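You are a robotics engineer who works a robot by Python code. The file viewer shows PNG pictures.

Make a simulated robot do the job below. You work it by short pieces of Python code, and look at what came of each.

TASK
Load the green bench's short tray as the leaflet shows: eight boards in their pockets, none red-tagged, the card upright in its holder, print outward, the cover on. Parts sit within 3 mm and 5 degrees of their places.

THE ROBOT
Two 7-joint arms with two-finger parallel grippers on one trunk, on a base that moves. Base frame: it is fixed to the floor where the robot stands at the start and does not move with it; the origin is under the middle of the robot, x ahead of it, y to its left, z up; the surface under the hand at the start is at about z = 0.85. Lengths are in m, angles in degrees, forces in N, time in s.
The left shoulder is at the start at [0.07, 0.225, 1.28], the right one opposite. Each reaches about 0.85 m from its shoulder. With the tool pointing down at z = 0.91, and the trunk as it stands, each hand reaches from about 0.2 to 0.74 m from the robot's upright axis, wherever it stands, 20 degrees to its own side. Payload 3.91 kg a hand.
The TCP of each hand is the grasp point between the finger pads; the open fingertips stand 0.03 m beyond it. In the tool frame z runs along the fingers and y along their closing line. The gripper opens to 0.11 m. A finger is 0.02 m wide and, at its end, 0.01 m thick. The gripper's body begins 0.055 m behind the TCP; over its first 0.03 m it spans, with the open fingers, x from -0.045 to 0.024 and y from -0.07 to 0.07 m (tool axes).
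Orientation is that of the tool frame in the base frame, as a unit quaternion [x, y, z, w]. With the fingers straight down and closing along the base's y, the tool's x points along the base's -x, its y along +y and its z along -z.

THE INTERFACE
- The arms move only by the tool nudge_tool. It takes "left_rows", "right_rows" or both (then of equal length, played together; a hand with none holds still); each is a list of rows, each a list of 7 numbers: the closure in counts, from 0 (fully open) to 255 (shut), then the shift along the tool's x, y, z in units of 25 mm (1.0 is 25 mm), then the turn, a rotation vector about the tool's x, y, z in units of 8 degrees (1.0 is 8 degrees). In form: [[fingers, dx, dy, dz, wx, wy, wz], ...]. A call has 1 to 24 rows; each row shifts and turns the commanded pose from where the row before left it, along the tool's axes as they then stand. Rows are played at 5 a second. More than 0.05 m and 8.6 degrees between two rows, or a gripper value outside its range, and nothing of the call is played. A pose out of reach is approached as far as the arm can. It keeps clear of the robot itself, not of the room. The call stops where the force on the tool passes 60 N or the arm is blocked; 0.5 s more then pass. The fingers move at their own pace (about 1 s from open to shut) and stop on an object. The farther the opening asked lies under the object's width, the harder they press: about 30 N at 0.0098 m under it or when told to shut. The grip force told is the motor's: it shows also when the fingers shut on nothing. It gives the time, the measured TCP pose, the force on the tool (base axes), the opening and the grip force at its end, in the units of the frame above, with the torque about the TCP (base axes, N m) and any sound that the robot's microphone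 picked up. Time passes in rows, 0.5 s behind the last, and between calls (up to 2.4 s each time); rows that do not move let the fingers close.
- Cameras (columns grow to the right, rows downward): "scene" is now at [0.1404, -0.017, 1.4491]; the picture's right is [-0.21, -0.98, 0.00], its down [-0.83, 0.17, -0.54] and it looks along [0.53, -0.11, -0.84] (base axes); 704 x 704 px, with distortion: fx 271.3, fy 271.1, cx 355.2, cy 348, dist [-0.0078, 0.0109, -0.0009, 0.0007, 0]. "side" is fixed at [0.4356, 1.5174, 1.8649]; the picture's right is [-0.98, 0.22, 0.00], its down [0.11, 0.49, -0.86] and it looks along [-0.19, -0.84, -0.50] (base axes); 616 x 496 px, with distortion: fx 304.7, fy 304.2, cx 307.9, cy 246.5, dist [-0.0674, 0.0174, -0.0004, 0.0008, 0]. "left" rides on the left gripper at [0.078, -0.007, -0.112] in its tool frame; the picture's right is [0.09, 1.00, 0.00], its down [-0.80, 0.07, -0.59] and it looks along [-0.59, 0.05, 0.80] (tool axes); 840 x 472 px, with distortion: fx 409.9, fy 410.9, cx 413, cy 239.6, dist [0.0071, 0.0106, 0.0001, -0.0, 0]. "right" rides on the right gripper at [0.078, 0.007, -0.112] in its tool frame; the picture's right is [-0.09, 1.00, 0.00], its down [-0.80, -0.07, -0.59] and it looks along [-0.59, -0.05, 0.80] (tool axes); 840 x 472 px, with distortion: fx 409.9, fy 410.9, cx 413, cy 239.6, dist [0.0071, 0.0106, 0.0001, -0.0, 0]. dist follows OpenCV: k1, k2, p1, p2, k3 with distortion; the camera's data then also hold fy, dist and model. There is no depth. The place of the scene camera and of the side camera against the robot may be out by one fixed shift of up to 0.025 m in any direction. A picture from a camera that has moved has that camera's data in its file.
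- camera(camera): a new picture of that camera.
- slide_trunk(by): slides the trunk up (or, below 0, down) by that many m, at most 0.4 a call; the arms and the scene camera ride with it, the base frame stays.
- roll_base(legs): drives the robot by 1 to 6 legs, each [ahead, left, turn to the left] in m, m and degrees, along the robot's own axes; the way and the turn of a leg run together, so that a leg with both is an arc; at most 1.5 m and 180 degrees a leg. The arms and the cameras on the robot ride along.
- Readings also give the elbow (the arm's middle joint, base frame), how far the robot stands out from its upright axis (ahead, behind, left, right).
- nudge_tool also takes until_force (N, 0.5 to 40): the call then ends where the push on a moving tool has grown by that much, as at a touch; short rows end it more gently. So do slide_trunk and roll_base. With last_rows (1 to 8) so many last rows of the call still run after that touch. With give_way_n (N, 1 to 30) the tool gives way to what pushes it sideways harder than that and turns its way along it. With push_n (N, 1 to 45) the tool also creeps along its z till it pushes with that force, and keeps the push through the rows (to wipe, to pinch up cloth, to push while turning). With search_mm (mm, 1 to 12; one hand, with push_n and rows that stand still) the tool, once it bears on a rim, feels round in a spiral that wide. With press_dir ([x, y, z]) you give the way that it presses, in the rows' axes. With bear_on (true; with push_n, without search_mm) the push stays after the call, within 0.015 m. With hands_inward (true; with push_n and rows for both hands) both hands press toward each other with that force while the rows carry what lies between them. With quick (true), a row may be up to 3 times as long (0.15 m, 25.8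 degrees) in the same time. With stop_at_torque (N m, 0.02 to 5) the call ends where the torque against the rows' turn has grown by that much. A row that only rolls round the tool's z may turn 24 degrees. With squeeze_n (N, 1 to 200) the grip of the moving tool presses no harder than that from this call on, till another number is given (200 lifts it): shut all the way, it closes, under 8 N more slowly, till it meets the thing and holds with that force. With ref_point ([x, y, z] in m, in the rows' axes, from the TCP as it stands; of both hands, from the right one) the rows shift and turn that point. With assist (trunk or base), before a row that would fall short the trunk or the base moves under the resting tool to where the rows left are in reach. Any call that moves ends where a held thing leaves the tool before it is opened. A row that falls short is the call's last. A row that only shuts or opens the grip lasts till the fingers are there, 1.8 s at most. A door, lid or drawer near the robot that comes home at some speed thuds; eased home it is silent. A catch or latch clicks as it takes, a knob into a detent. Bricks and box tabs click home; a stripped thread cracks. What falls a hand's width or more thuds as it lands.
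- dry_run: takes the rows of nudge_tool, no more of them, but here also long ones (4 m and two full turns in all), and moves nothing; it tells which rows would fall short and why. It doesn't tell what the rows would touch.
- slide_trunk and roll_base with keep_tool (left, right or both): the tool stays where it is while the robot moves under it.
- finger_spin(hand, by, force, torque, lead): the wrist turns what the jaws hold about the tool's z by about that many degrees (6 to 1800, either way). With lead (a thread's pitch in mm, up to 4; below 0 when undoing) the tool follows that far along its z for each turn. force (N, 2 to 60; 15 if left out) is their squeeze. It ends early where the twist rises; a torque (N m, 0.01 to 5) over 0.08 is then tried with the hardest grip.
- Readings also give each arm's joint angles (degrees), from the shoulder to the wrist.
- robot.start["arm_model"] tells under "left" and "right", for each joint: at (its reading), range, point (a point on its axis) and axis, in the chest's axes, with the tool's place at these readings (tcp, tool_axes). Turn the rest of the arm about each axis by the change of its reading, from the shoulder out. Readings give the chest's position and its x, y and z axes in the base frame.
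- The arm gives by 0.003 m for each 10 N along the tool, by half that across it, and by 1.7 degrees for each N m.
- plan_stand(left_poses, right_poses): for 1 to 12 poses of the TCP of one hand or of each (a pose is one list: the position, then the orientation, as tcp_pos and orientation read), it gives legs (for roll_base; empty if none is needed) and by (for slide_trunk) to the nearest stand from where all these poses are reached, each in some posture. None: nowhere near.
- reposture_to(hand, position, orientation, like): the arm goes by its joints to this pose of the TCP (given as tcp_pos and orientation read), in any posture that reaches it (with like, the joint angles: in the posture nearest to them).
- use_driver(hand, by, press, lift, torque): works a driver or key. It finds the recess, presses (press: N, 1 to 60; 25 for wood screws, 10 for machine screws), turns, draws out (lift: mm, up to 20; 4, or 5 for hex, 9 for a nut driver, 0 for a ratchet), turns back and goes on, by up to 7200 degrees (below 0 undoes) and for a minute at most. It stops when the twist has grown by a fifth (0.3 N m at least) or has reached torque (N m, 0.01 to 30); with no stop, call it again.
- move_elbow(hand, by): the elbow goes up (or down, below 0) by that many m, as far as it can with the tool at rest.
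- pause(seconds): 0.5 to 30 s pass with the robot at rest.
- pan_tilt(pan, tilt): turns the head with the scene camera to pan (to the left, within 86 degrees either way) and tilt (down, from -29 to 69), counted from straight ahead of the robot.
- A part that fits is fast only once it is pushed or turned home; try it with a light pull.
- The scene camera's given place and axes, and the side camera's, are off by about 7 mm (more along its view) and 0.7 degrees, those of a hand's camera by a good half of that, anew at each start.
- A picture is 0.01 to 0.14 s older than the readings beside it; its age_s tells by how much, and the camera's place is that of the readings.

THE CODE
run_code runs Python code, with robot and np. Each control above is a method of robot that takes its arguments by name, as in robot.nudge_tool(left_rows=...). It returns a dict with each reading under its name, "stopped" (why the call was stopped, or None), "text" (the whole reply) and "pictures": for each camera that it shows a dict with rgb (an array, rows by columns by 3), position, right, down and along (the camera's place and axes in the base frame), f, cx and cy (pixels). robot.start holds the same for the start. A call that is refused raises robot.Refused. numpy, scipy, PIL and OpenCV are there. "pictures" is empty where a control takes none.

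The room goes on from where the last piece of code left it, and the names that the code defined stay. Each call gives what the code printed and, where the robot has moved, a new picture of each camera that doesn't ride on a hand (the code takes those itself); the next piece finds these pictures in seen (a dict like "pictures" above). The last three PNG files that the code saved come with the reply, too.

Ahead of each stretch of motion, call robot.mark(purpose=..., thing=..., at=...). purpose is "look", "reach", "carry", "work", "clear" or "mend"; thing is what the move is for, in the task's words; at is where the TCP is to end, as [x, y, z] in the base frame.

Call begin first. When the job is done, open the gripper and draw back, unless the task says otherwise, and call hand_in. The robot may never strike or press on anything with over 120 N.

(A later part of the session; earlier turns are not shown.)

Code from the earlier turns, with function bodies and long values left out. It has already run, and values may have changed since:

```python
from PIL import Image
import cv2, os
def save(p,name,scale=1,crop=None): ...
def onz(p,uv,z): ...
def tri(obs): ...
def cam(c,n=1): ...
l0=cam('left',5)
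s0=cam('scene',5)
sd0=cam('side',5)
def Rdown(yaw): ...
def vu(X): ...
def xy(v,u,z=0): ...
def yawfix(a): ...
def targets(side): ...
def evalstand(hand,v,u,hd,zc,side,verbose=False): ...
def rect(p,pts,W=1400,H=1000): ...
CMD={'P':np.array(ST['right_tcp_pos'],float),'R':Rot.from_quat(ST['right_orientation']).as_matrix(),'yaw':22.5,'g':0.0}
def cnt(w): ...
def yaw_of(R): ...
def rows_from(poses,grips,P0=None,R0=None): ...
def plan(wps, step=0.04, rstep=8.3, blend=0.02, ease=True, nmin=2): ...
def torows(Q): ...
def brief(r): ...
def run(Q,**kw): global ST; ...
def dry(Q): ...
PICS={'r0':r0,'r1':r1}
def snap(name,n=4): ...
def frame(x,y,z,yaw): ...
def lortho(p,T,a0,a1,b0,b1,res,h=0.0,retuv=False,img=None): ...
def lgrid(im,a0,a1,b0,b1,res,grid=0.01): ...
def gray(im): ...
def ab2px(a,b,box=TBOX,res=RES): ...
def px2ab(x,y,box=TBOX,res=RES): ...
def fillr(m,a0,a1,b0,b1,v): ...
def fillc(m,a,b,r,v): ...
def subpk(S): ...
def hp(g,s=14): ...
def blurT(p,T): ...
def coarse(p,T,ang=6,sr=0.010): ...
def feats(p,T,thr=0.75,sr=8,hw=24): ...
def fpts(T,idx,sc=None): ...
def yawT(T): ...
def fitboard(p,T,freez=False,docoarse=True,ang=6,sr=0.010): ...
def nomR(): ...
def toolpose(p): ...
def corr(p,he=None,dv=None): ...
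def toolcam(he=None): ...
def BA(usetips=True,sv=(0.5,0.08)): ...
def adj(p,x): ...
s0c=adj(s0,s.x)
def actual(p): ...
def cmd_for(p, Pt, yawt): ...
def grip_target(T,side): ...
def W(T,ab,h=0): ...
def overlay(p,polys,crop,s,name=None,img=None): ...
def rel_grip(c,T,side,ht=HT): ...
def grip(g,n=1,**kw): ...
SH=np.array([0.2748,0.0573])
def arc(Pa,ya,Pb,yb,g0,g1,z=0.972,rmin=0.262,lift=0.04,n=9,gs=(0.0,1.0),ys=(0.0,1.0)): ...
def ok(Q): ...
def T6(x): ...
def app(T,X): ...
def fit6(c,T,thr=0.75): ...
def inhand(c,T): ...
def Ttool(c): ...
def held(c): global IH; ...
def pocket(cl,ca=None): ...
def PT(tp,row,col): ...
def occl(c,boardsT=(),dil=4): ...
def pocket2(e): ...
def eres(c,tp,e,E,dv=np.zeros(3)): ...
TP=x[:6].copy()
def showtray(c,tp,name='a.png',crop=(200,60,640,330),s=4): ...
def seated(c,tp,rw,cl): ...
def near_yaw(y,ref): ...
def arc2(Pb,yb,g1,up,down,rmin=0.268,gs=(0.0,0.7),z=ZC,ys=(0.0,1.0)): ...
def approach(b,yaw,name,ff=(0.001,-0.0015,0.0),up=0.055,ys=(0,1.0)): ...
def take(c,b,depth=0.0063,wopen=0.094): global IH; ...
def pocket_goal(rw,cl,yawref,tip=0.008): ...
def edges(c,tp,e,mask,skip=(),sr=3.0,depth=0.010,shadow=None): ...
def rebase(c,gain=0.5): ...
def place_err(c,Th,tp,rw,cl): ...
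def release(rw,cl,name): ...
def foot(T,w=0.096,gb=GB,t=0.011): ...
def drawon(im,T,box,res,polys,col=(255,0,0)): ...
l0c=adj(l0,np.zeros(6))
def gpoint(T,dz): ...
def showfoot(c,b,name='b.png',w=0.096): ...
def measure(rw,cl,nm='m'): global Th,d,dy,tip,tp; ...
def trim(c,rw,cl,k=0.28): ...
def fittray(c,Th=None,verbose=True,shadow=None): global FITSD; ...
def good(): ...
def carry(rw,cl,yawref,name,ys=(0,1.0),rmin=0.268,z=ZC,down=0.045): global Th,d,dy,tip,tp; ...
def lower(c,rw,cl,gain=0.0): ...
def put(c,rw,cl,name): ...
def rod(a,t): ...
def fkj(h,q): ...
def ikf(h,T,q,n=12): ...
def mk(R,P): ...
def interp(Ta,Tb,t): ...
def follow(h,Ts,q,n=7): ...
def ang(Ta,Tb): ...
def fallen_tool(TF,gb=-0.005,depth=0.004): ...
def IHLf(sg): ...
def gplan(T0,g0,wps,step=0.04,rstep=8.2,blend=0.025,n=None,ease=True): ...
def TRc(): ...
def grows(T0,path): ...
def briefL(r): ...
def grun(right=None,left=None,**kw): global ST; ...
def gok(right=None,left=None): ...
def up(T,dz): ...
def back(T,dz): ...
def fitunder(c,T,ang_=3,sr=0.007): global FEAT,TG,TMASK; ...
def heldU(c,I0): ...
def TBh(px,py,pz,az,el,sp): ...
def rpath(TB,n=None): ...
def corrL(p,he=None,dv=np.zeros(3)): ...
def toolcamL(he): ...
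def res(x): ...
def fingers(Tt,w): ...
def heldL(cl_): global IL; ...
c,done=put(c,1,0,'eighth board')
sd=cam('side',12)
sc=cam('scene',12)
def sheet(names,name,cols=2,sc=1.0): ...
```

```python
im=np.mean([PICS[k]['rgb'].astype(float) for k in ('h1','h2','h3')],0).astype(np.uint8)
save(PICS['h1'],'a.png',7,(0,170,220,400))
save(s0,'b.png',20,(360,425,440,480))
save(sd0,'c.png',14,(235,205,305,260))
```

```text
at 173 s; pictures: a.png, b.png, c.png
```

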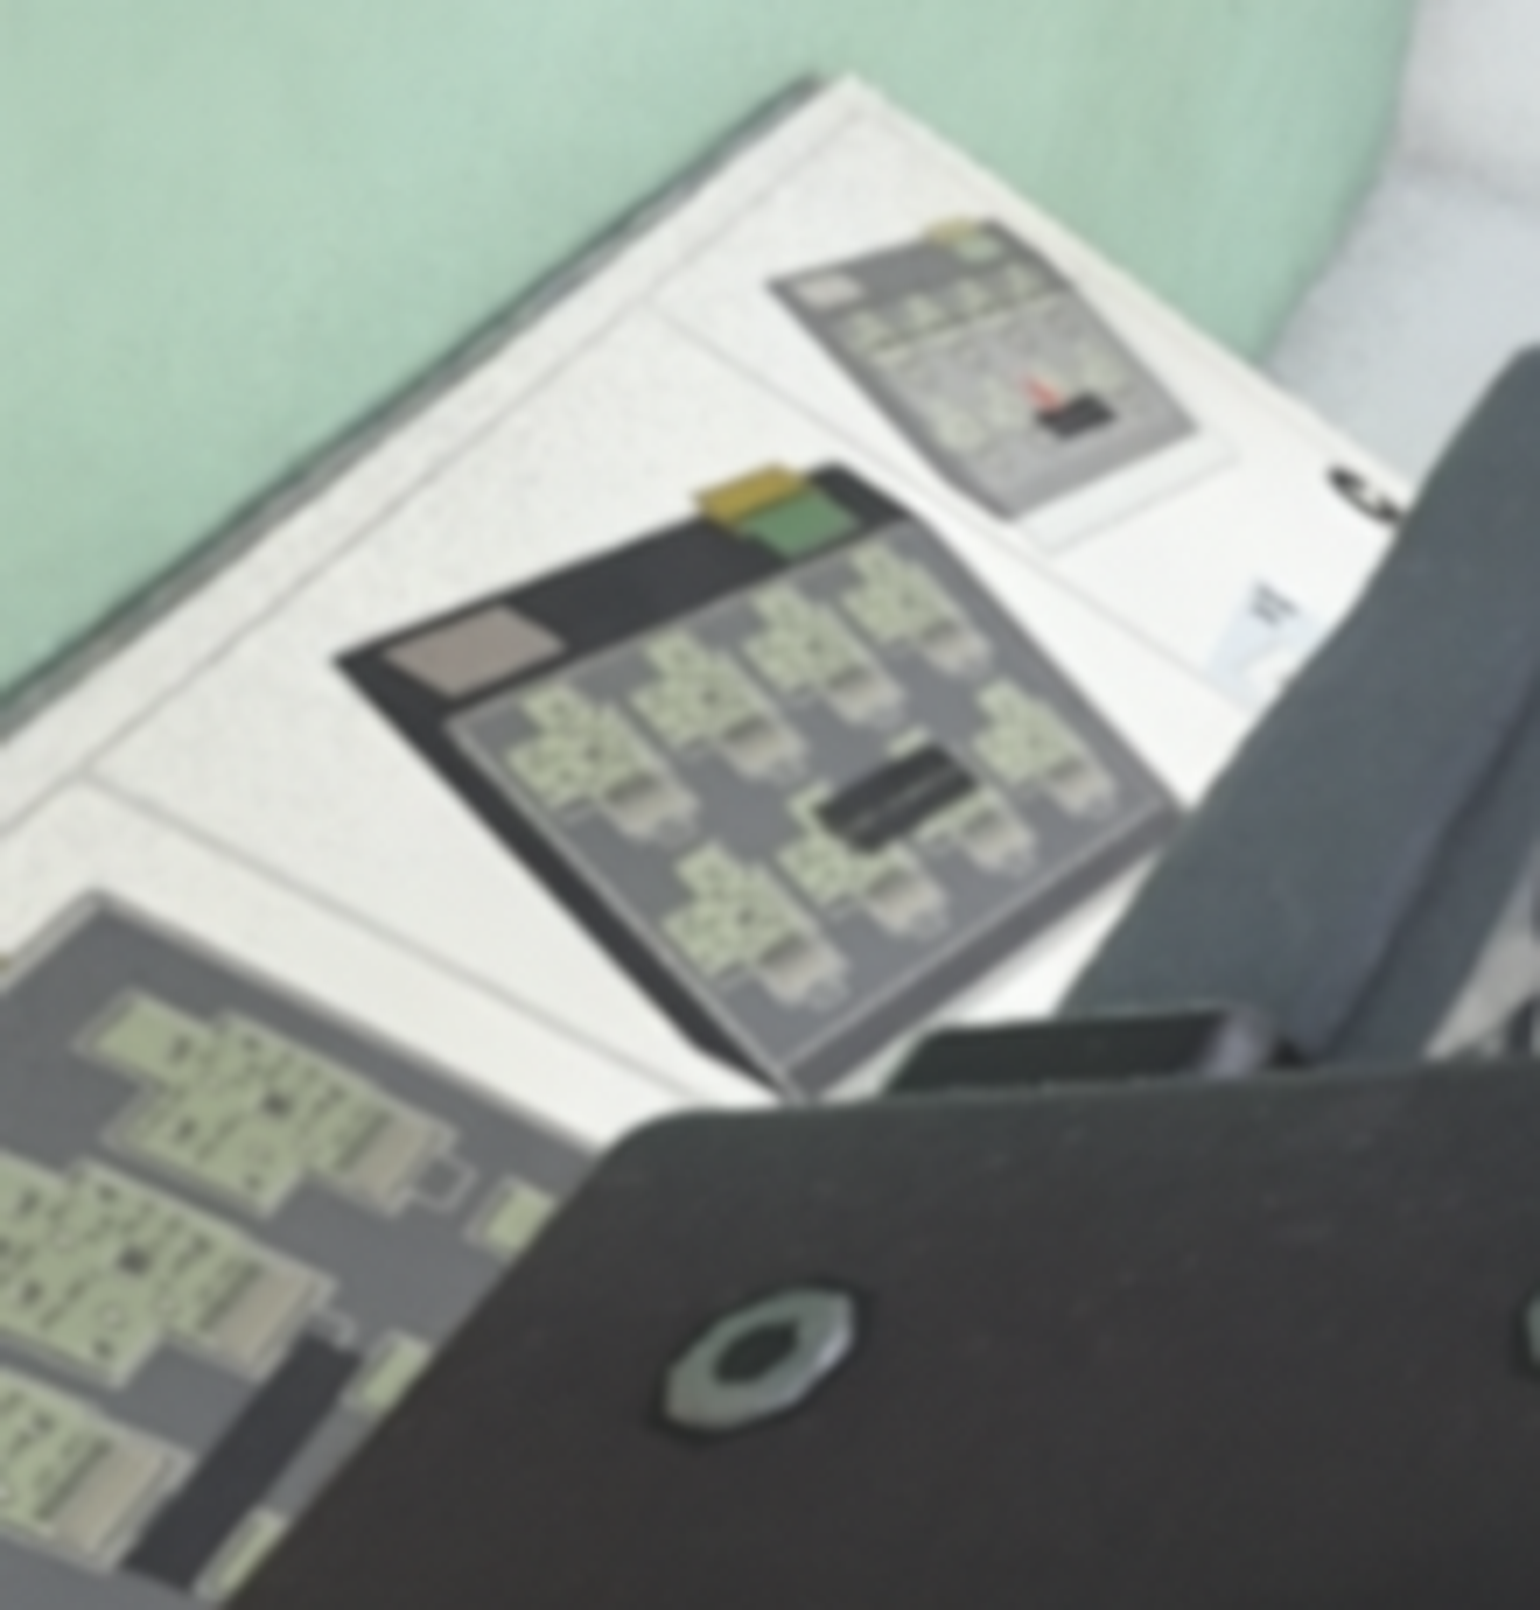

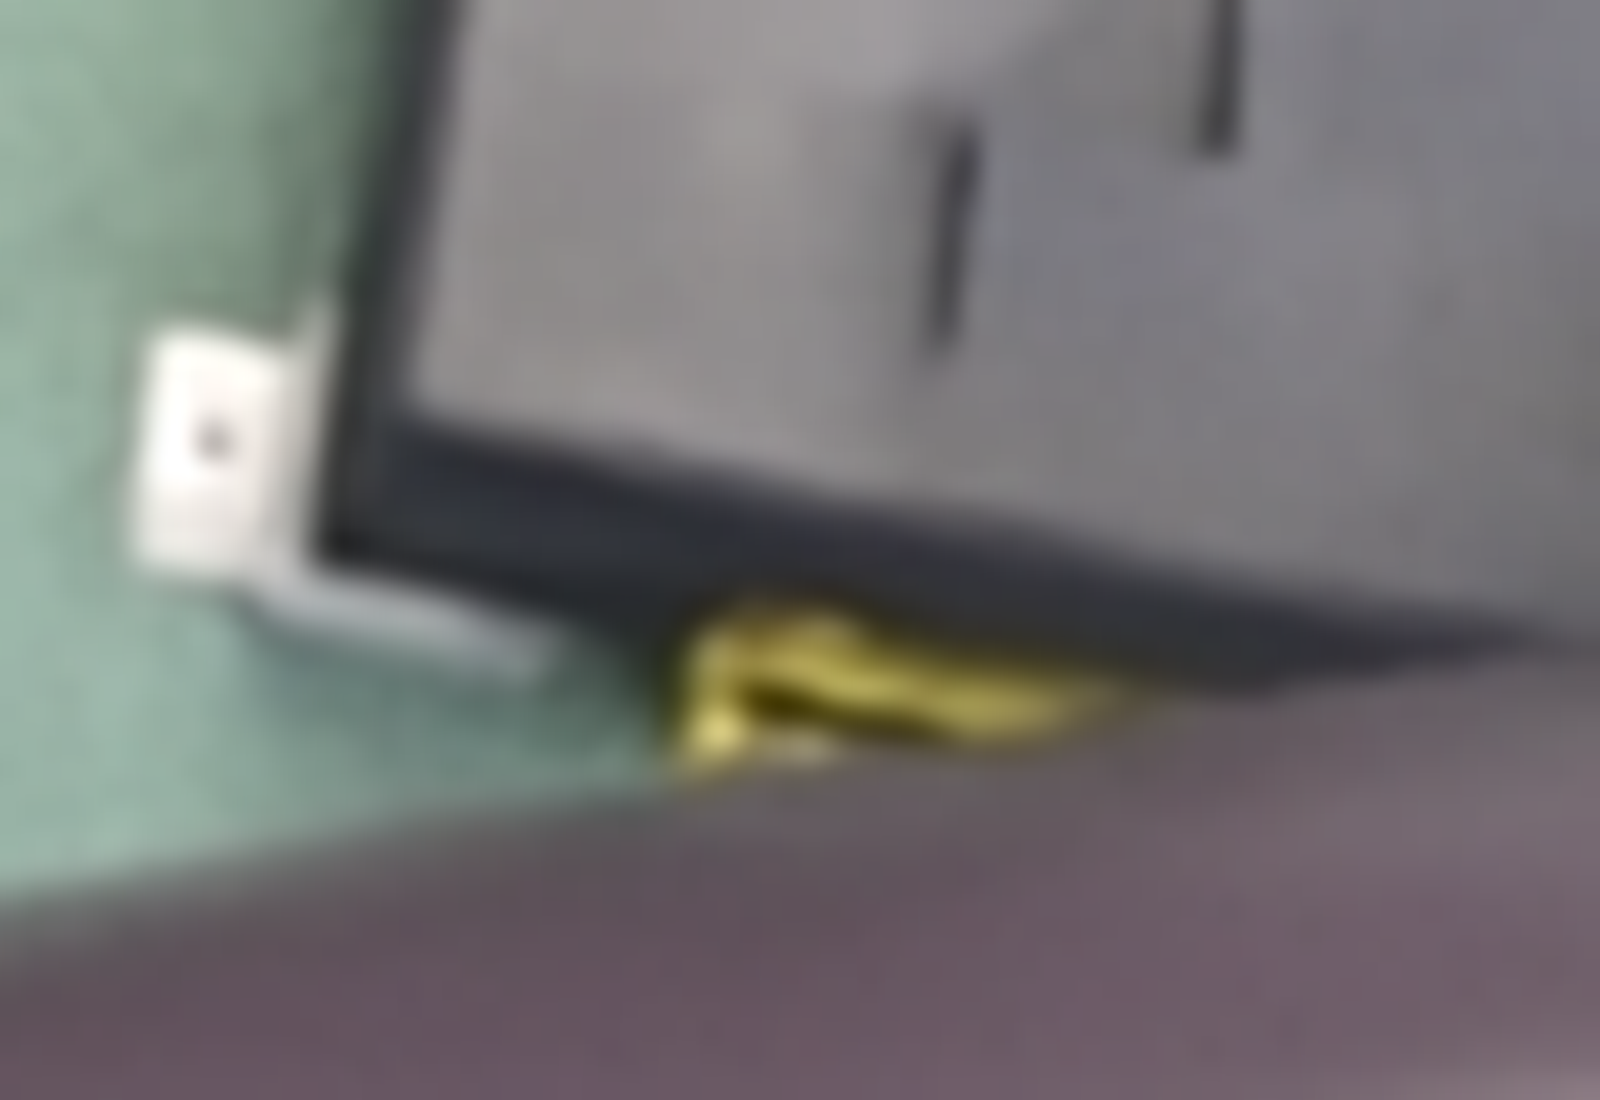

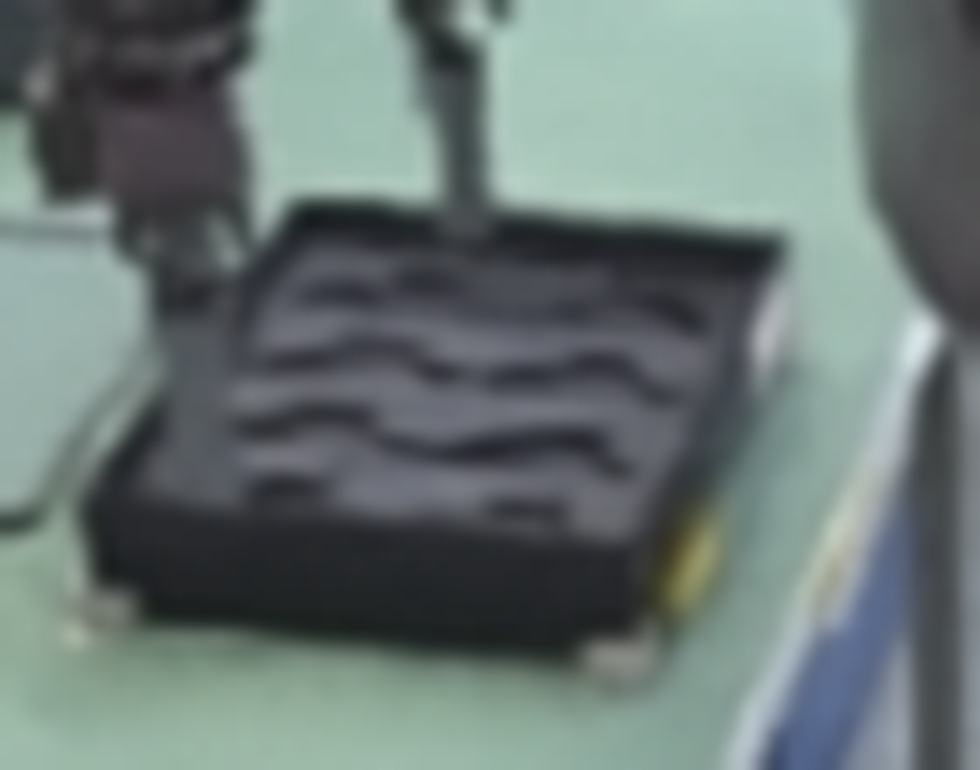

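```python
def gridsave(p,name,crop,s,gam=None):
    a=p['rgb']
    if gam: a=np.clip(255*((a.astype(float))/220)**gam,0,255).astype(np.uint8)
    im=np.array(Image.fromarray(a).crop(crop).resize(((crop[2]-crop[0])*s,(crop[3]-crop[1])*s),Image.BICUBIC)); ov=im.copy(); st=10 if s>=6 else 20
    for x in range((crop[0]//st+1)*st,crop[2],st):
        X=int((x-crop[0]+0.5)*s); cv2.line(ov,(X,0),(X,im.shape[0]),(255,0,255),1)
    for y in range((crop[1]//st+1)*st,crop[3],st):
        Y=int((y-crop[1]+0.5)*s); cv2.line(ov,(0,Y),(im.shape[1],Y),(255,0,255),1)
    im=cv2.addWeighted(ov,0.25,im,0.75,0)
    for x in range((crop[0]//st+1)*st,crop[2],st): cv2.putText(im,str(x),(int((x-crop[0]+0.5)*s)+2,12),0,0.45,(255,0,0),1)
    for y in range((crop[1]//st+1)*st,crop[3],st): cv2.putText(im,str(y),(2,int((y-crop[1]+0.5)*s)-2),0,0.45,(255,0,0),1)
    if name: save(im,name)
    return im
gridsave(PICS['p2'],'a.png',(530,160,680,305),8)
gridsave(PICS['f4'],'b.png',(300,0,490,130),8)
gridsave(l0,'c.png',(10,110,140,205),10)
```

```text
at 173 s; pictures: a.png, b.png, c.png
```

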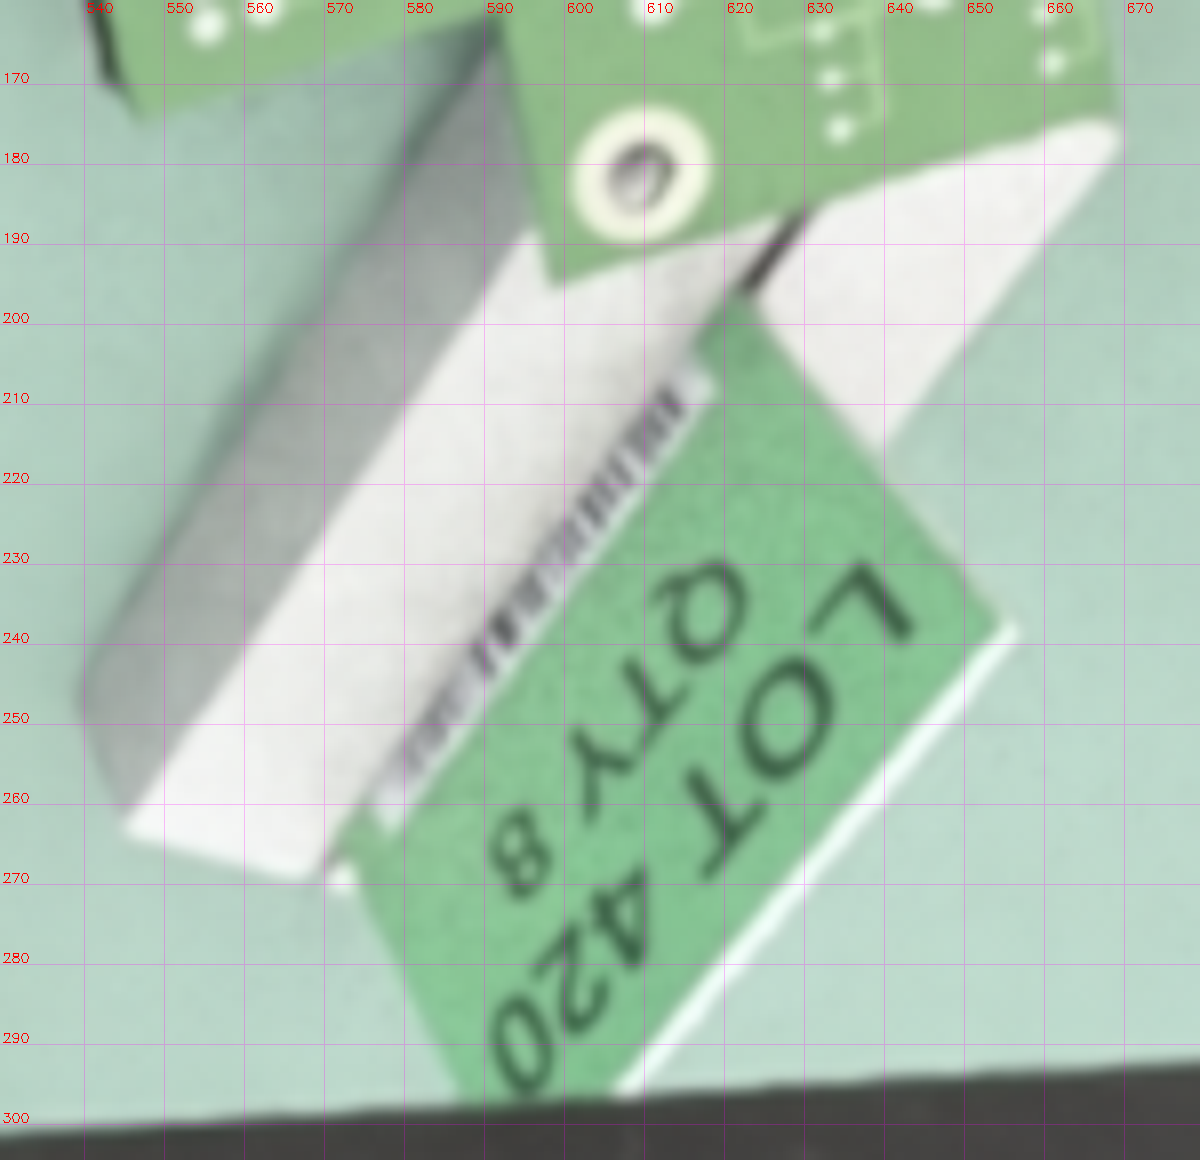

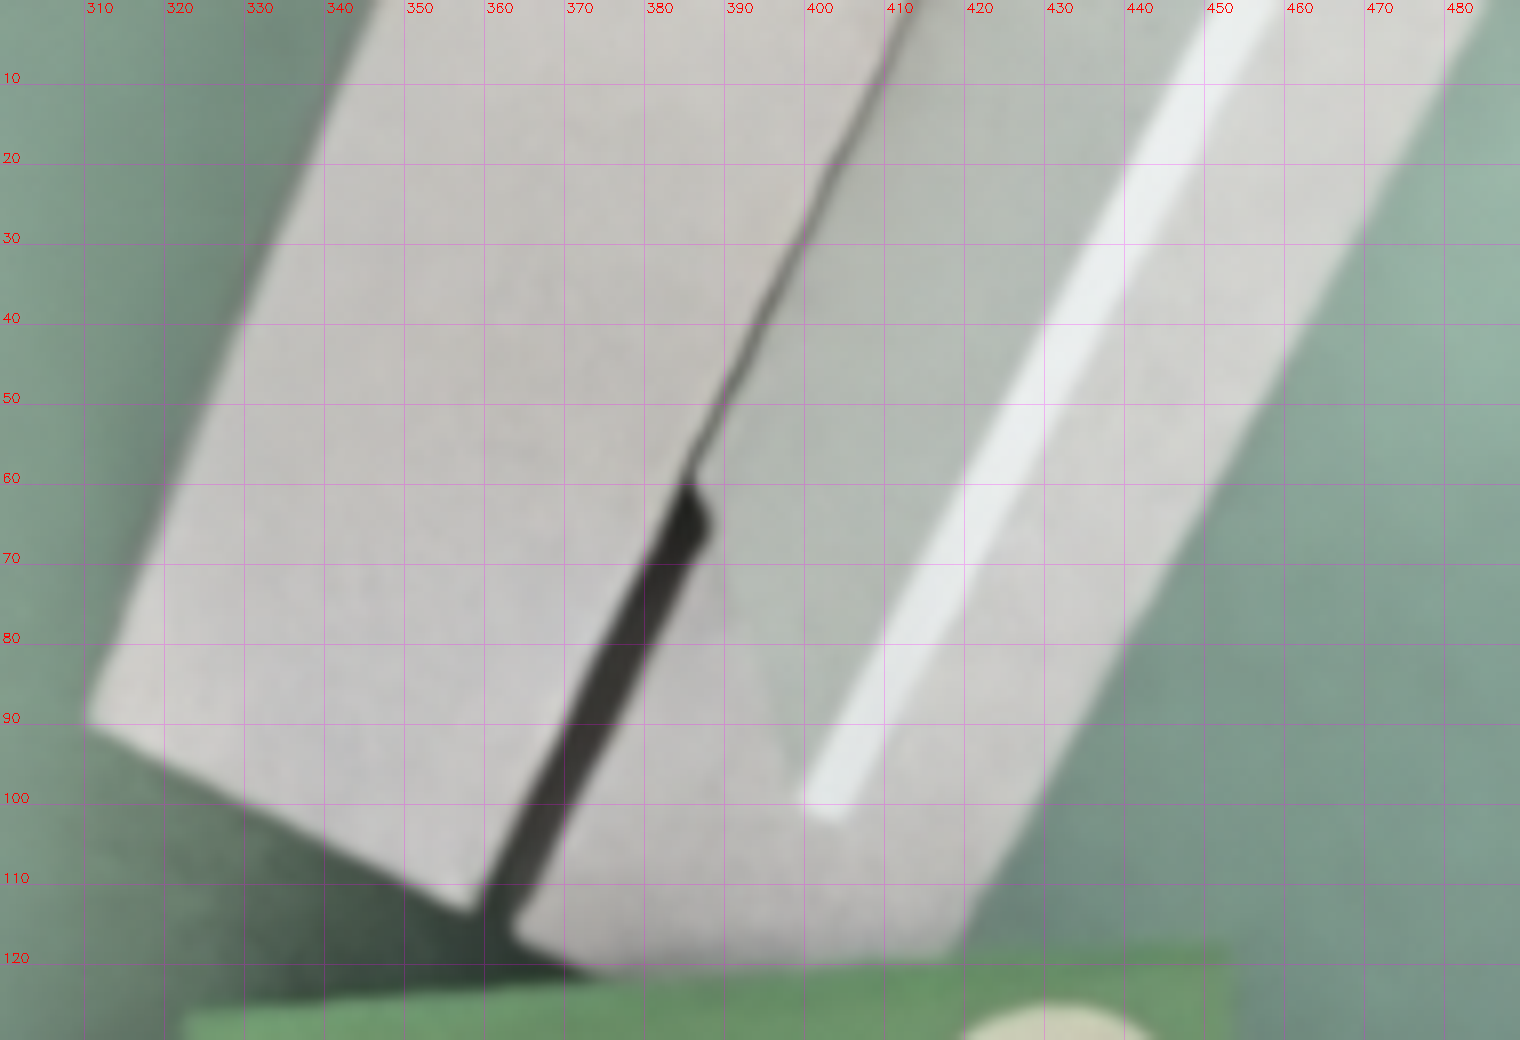

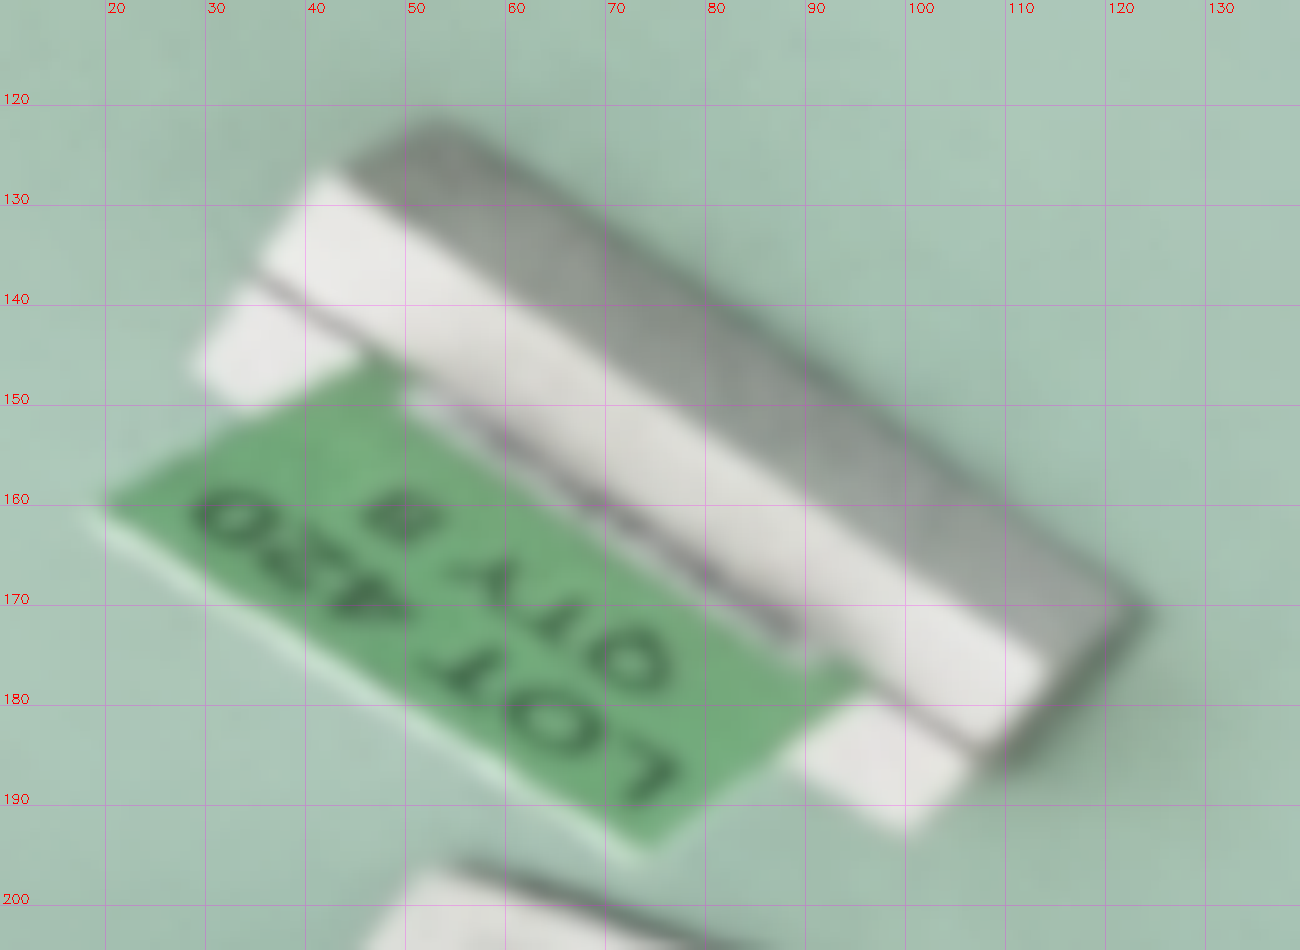

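```python
P2=corr(PICS['p2']); F4=corr(PICS['f4']); L0=l0c if 'P' in l0c else corrL(l0)
A,e=tri([(P2,(656,238)),(F4,(401.8,101)),(L0,(73.5,196))]); print('top near',A,e)
A2,e=tri([(P2,(656,238)),(F4,(401.8,101))]); print('top near',A2,e)
B,e=tri([(P2,(622,196)),(F4,(388,64)),(L0,(96.5,178))]); print('slot near',B,e)
C,e=tri([(P2,(571,265.5)),(L0,(47,144.5))]); print('slot far',C,e)
Dt=onz(L0,(18.5,161),A[2]); print('top far',Dt,np.linalg.norm(Dt-A),np.degrees(np.arctan2(*(A-Dt)[[1,0]])))
print(np.linalg.norm(B-C),np.degrees(np.arctan2(*(B-C)[[1,0]])))
a_,b_=onz(F4,[(401.8,101),(455,0)],A[2]); print(np.degrees(np.arctan2(*(a_-b_)[[1,0]])))
t1,t2=onz(F4,[(399,100),(404.8,102.5)],A[2]); print('thick',np.linalg.norm(t1-t2))
T00=PT(TP,0,0); i00=np.linalg.inv(T00)
for z in (0.865,0.872,0.88):
    print(z,(app(i00,onz(s0c,[(394,462.5),(395,456.5),(397.5,459.5),(405,461.5)],z))*1e3).round(1).tolist())
print('bench corner',(app(i00,onz(s0c,[(375.5,452.5)],0.85))*1e3).round(1),'insert corner',(app(i00,onz(s0c,[(380,445)],0.886))*1e3).round(1))
```

```text
top near [ 0.6072 -0.1347  0.9058] [array([ 4.2, -4.3]), array([-5.4, 10.8]), array([-4.7, -3.6])]
top near [ 0.6051 -0.1367  0.9057] [array([ 0.2, -0.1]), array([ 0.4, -0.3])]
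slot near [ 0.607  -0.134   0.8645] [array([ 3.7, -3.8]), array([-2.3,  6.4]), array([-3.8, -3. ])]
slot far [ 0.5632 -0.1563  0.8823] [array([-1.4, -2.5]), array([-1.9,  0.5])]
top far [ 0.5724 -0.1703  0.9058] 0.04983660529003077 45.644189343747385
0.05228549671681441 26.946505172574483
44.930211494665286
thick 0.0015063216092845349
0.865 [[-239.8, 5.0, -21.6], [-228.1, 4.2, -21.6], [-232.8, -1.3, -21.6], [-233.8, -16.5, -21.6]]
0.872 [[-241.2, 5.8, -14.6], [-229.6, 5.0, -14.6], [-234.3, -0.4, -14.6], [-235.3, -15.4, -14.6]]
0.88 [[-242.8, 6.7, -6.6], [-231.4, 6.0, -6.6], [-236.0, 0.6, -6.6], [-236.9, -14.2, -6.6]]
bench corner [[-224.5   43.2  -36.6]] insert corner [[-216.7   38.2   -0.6]]
at 173 s; pictures: none, as the robot has not moved
```

```python
print('leaflet corner',onz(L0,(52,197),0.846), onz(F4,(200,250),0.85))
CC=np.array([0.6051,-0.1367,0.9057])-0.025*np.array([np.cos(np.radians(45)),np.sin(np.radians(45)),0])
Hc=CC+[0,0,0.03+0.010]+0.002*np.array([-0.707,0.707,0]); print(Hc,CMD)
w=arc2(Hc,-405,cnt(0.064),0.045,0.02,rmin=0.24,gs=(0.15,0.8),z=0.975,ys=(0.05,0.95))
Q=plan(w,step=0.04,blend=0.025)
print(np.c_[Q,np.linalg.norm(Q[:,:2]-SH,axis=1)].round(3))
if ok(Q):
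    robot.mark(purpose='reach',thing='card',at=[float(CC[0]),float(CC[1]),0.916])
    r=run(Q); c=corr(snap('cd1',6)); save(c,'a.png',1.8); gridsave(c,'b.png',(290,90,520,260),6)
```

```text
leaflet corner [ 0.6554 -0.2119  0.846 ] [ 0.7074 -0.0837  0.85  ]
[ 0.586  -0.153   0.9457] {'P': array([ 0.2825, -0.1637,  0.9186]), 'R': array([[-0.373 , -0.9278, -0.0007],
       [-0.9278,  0.373 ,  0.0008],
       [-0.0005,  0.0009, -1.    ]]), 'yaw': np.float64(-291.90876287761716), 'g': np.float64(39.40909090909091)}
[[   0.283   -0.164    0.942 -291.942   39.409    0.221]
 [   0.302   -0.173    0.97  -295.555   39.453    0.232]
 [   0.329   -0.178    0.975 -303.406   41.563    0.242]
 [   0.349   -0.174    0.975 -311.428   45.435    0.243]
 [   0.368   -0.17     0.975 -319.451   51.736    0.245]
 [   0.386   -0.166    0.975 -327.473   58.339    0.249]
 [   0.404   -0.162    0.975 -335.495   64.942    0.255]
 [   0.423   -0.16     0.975 -343.518   71.545    0.263]
 [   0.442   -0.158    0.975 -351.54    78.148    0.273]
 [   0.461   -0.157    0.975 -359.562   84.751    0.284]
 [   0.48    -0.157    0.975 -367.584   91.354    0.297]
 [   0.5     -0.156    0.975 -375.607   97.957    0.31 ]
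 [   0.519   -0.155    0.975 -383.629  104.373    0.324]
 [   0.539   -0.155    0.975 -391.651  106.623    0.338]
 [   0.562   -0.154    0.973 -399.673  106.636    0.356]
 [   0.583   -0.153    0.959 -404.413  106.636    0.373]
 [   0.586   -0.153    0.946 -405.     106.636    0.376]]
17 rows: every row is in reach
t 177.2 stop None tcp [0.5851, -0.155, 0.9472] q [0.384, 0.923, 0.004, 0.0] F [0.2, -0.3, -0.5] w 0.0644 gf 0.1 J [35.5, 105.1, -71.1, 105.2, -53.2, 3.6, 161.2]
    ["right joints allow a turn about the tool's z of: [10.0, -360.0]"]
at 177 s; pictures: scene, side, a.png, b.png
```

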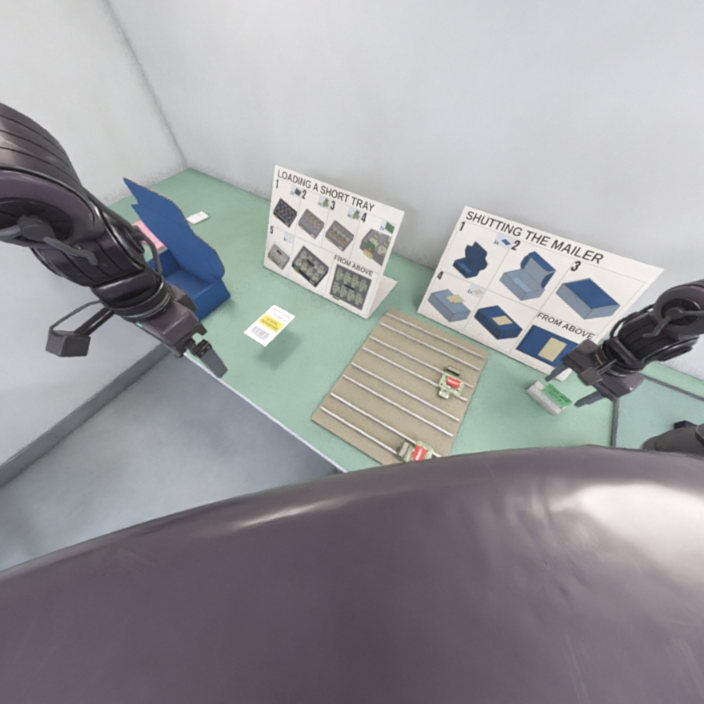

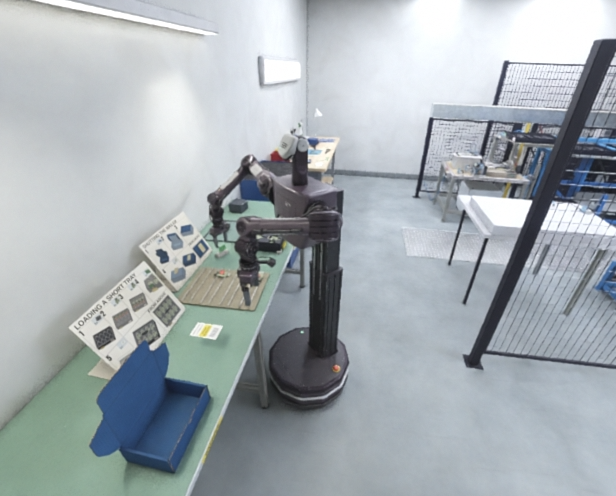

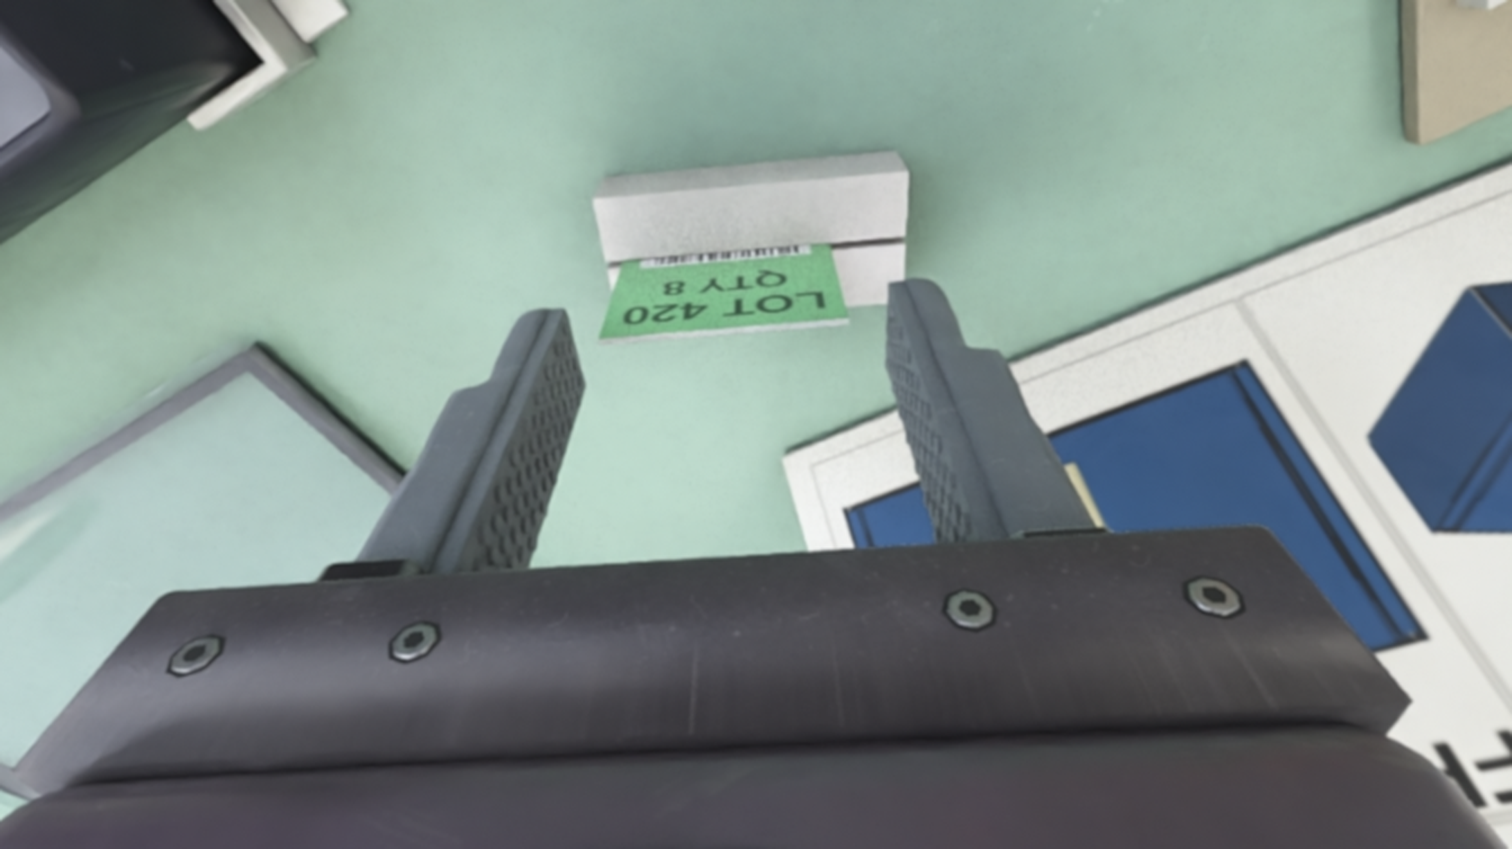

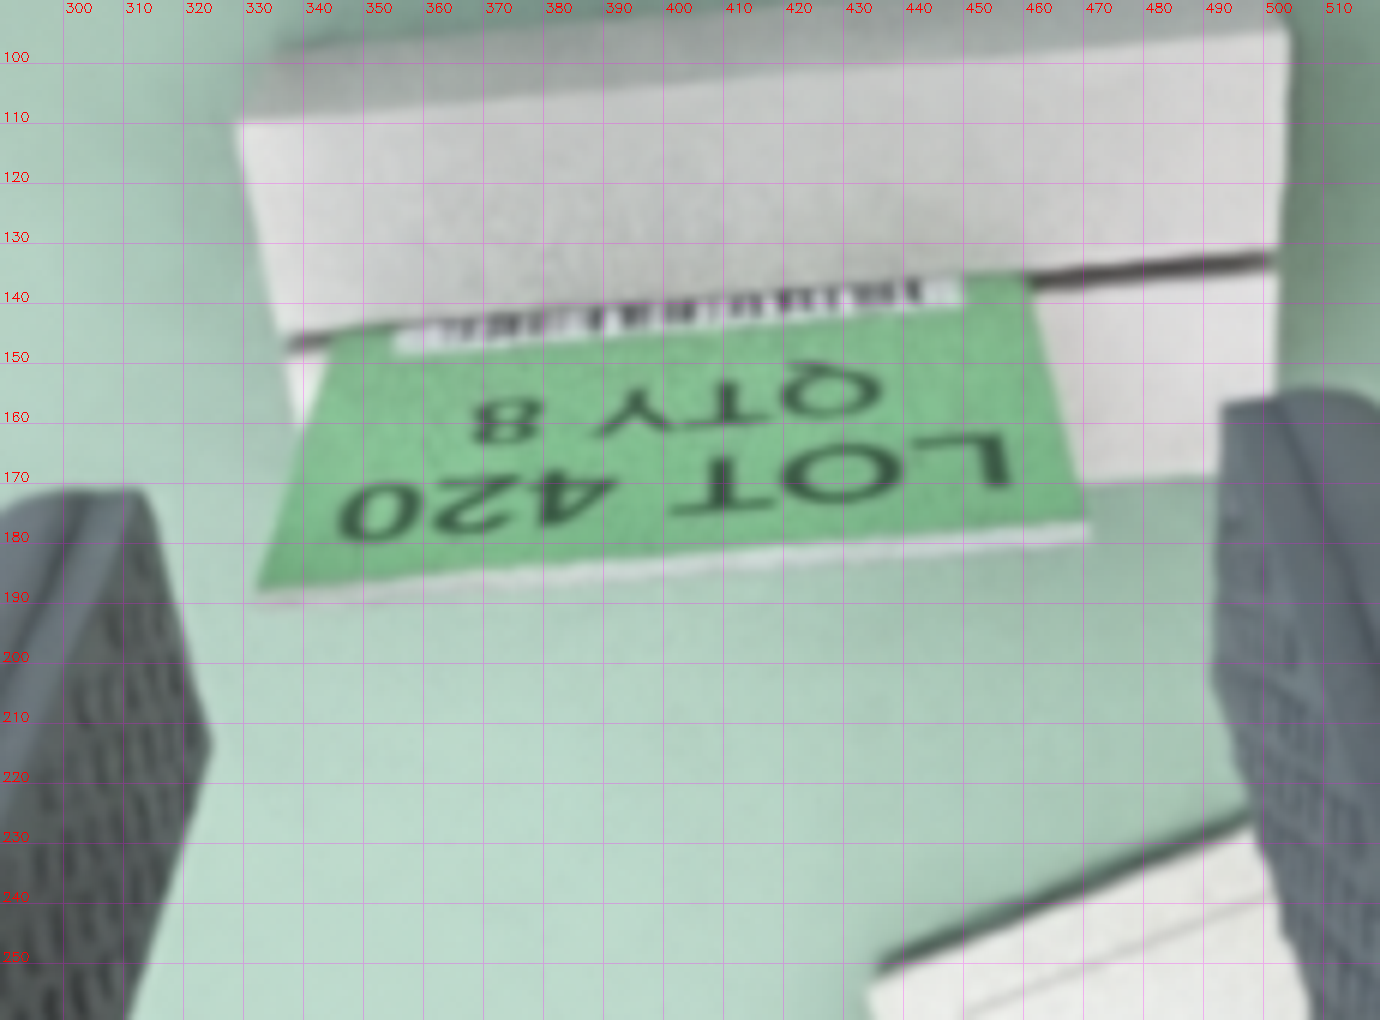

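```python
CD1=c
A,e=tri([(P2,(654.5,237.3)),(F4,(404.8,102.5)),(c,(470.6,176.2))]); print('top near',A,e)
B,e=tri([(P2,(622,196)),(c,(460.5,135))]); print('slot near',B,e)
C,e=tri([(P2,(571,265.5)),(c,(344.5,144.5))]); print('slot far',C,e)
for z in (0.904,0.9057,0.907):
    a_,b_=onz(c,[(470.6,176.2),(332.2,188.2)],z); print(z,a_,b_,np.linalg.norm(a_-b_),np.degrees(np.arctan2(*(a_-b_)[[1,0]])),'in tool',(app(np.linalg.inv(Ttool(c)),(a_+b_)/2)*1e3).round(2))
for z in (0.864,0.866,0.868):
    a_,b_=onz(c,[(460.5,135),(344.5,144.5)],z); print(z,a_,b_,np.linalg.norm(a_-b_),np.degrees(np.arctan2(*(a_-b_)[[1,0]])),'in tool',(app(np.linalg.inv(Ttool(c)),(a_+b_)/2)*1e3).round(2))
print(c['P'],yaw_of(c['Rt']),c['Rt'][:,2])
```

```text
top near [ 0.605  -0.1367  0.9063] [array([1.9, 1.3]), array([-1.6, -0.9]), array([-0.1, -3.5])]
slot near [ 0.6061 -0.1382  0.8619] [array([ 1.4, -0.1]), array([-0.9, -1.2])]
slot far [ 0.5656 -0.178   0.8626] [array([ 0.9, -0.1]), array([-0.8, -0.8])]
0.904 [ 0.6071 -0.1384  0.904 ] [ 0.5671 -0.1788  0.904 ] 0.056792218836271675 45.26868663369678 in tool [-4.33 -2.4  42.23]
0.9057 [ 0.6063 -0.1379  0.9057] [ 0.5668 -0.1778  0.9057] 0.05614186853478569 45.268686633696774 in tool [-3.42 -2.26 40.53]
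0.907 [ 0.6057 -0.1375  0.907 ] [ 0.5666 -0.1771  0.907 ] 0.0556445418336493 45.268686633696795 in tool [-2.72 -2.16 39.24]
0.864 [ 0.6061 -0.1378  0.864 ] [ 0.566  -0.1775  0.864 ] 0.05643703822233213 44.63658926501882 in tool [-3.01 -2.61 82.24]
0.866 [ 0.6054 -0.1374  0.866 ] [ 0.5657 -0.1766  0.866 ] 0.05583808897281392 44.63658926501879 in tool [-2.18 -2.47 80.24]
0.868 [ 0.6047 -0.1369  0.868 ] [ 0.5654 -0.1757  0.868 ] 0.055239139723295756 44.63658926501879 in tool [-1.34 -2.34 78.24]
[ 0.5858 -0.154   0.9463] -45.1855944855643 [-0.0002  0.004  -1.    ]
at 177 s; pictures: none, as the robot has not moved
```

```python
rebase(c,0.5)
G=app(Ttool(c),[0,-0.0022,0]); G[2]=c['P'][2]-0.030; yg=-404.95
robot.mark(purpose='reach',thing='card',at=[float(x) for x in G])
r=run(plan([(G+[0,0,0.022],yg,CMD['g']),(G,yg,CMD['g'])],step=0.008,blend=0.003),until_force=3.0)
c=corr(snap('cd2',6)); gridsave(c,'b.png',(290,90,520,280),6)
print(c['P'],yaw_of(c['Rt']))
```

```text
t 178.9 stop None tcp [0.5861, -0.1546, 0.9175] q [0.379, 0.925, 0.0, 0.0] F [-0.5, 0.1, 0.3] w 0.0644 gf 0.0 J [33.7, 101.5, -73.0, 102.4, -50.0, 1.7, 160.2]
    ["right joints allow a turn about the tool's z of: [10.0, -340.0]"]
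[ 0.5843 -0.1542  0.9161] -44.5836631126059
at 179 s; pictures: scene, side, b.png
```

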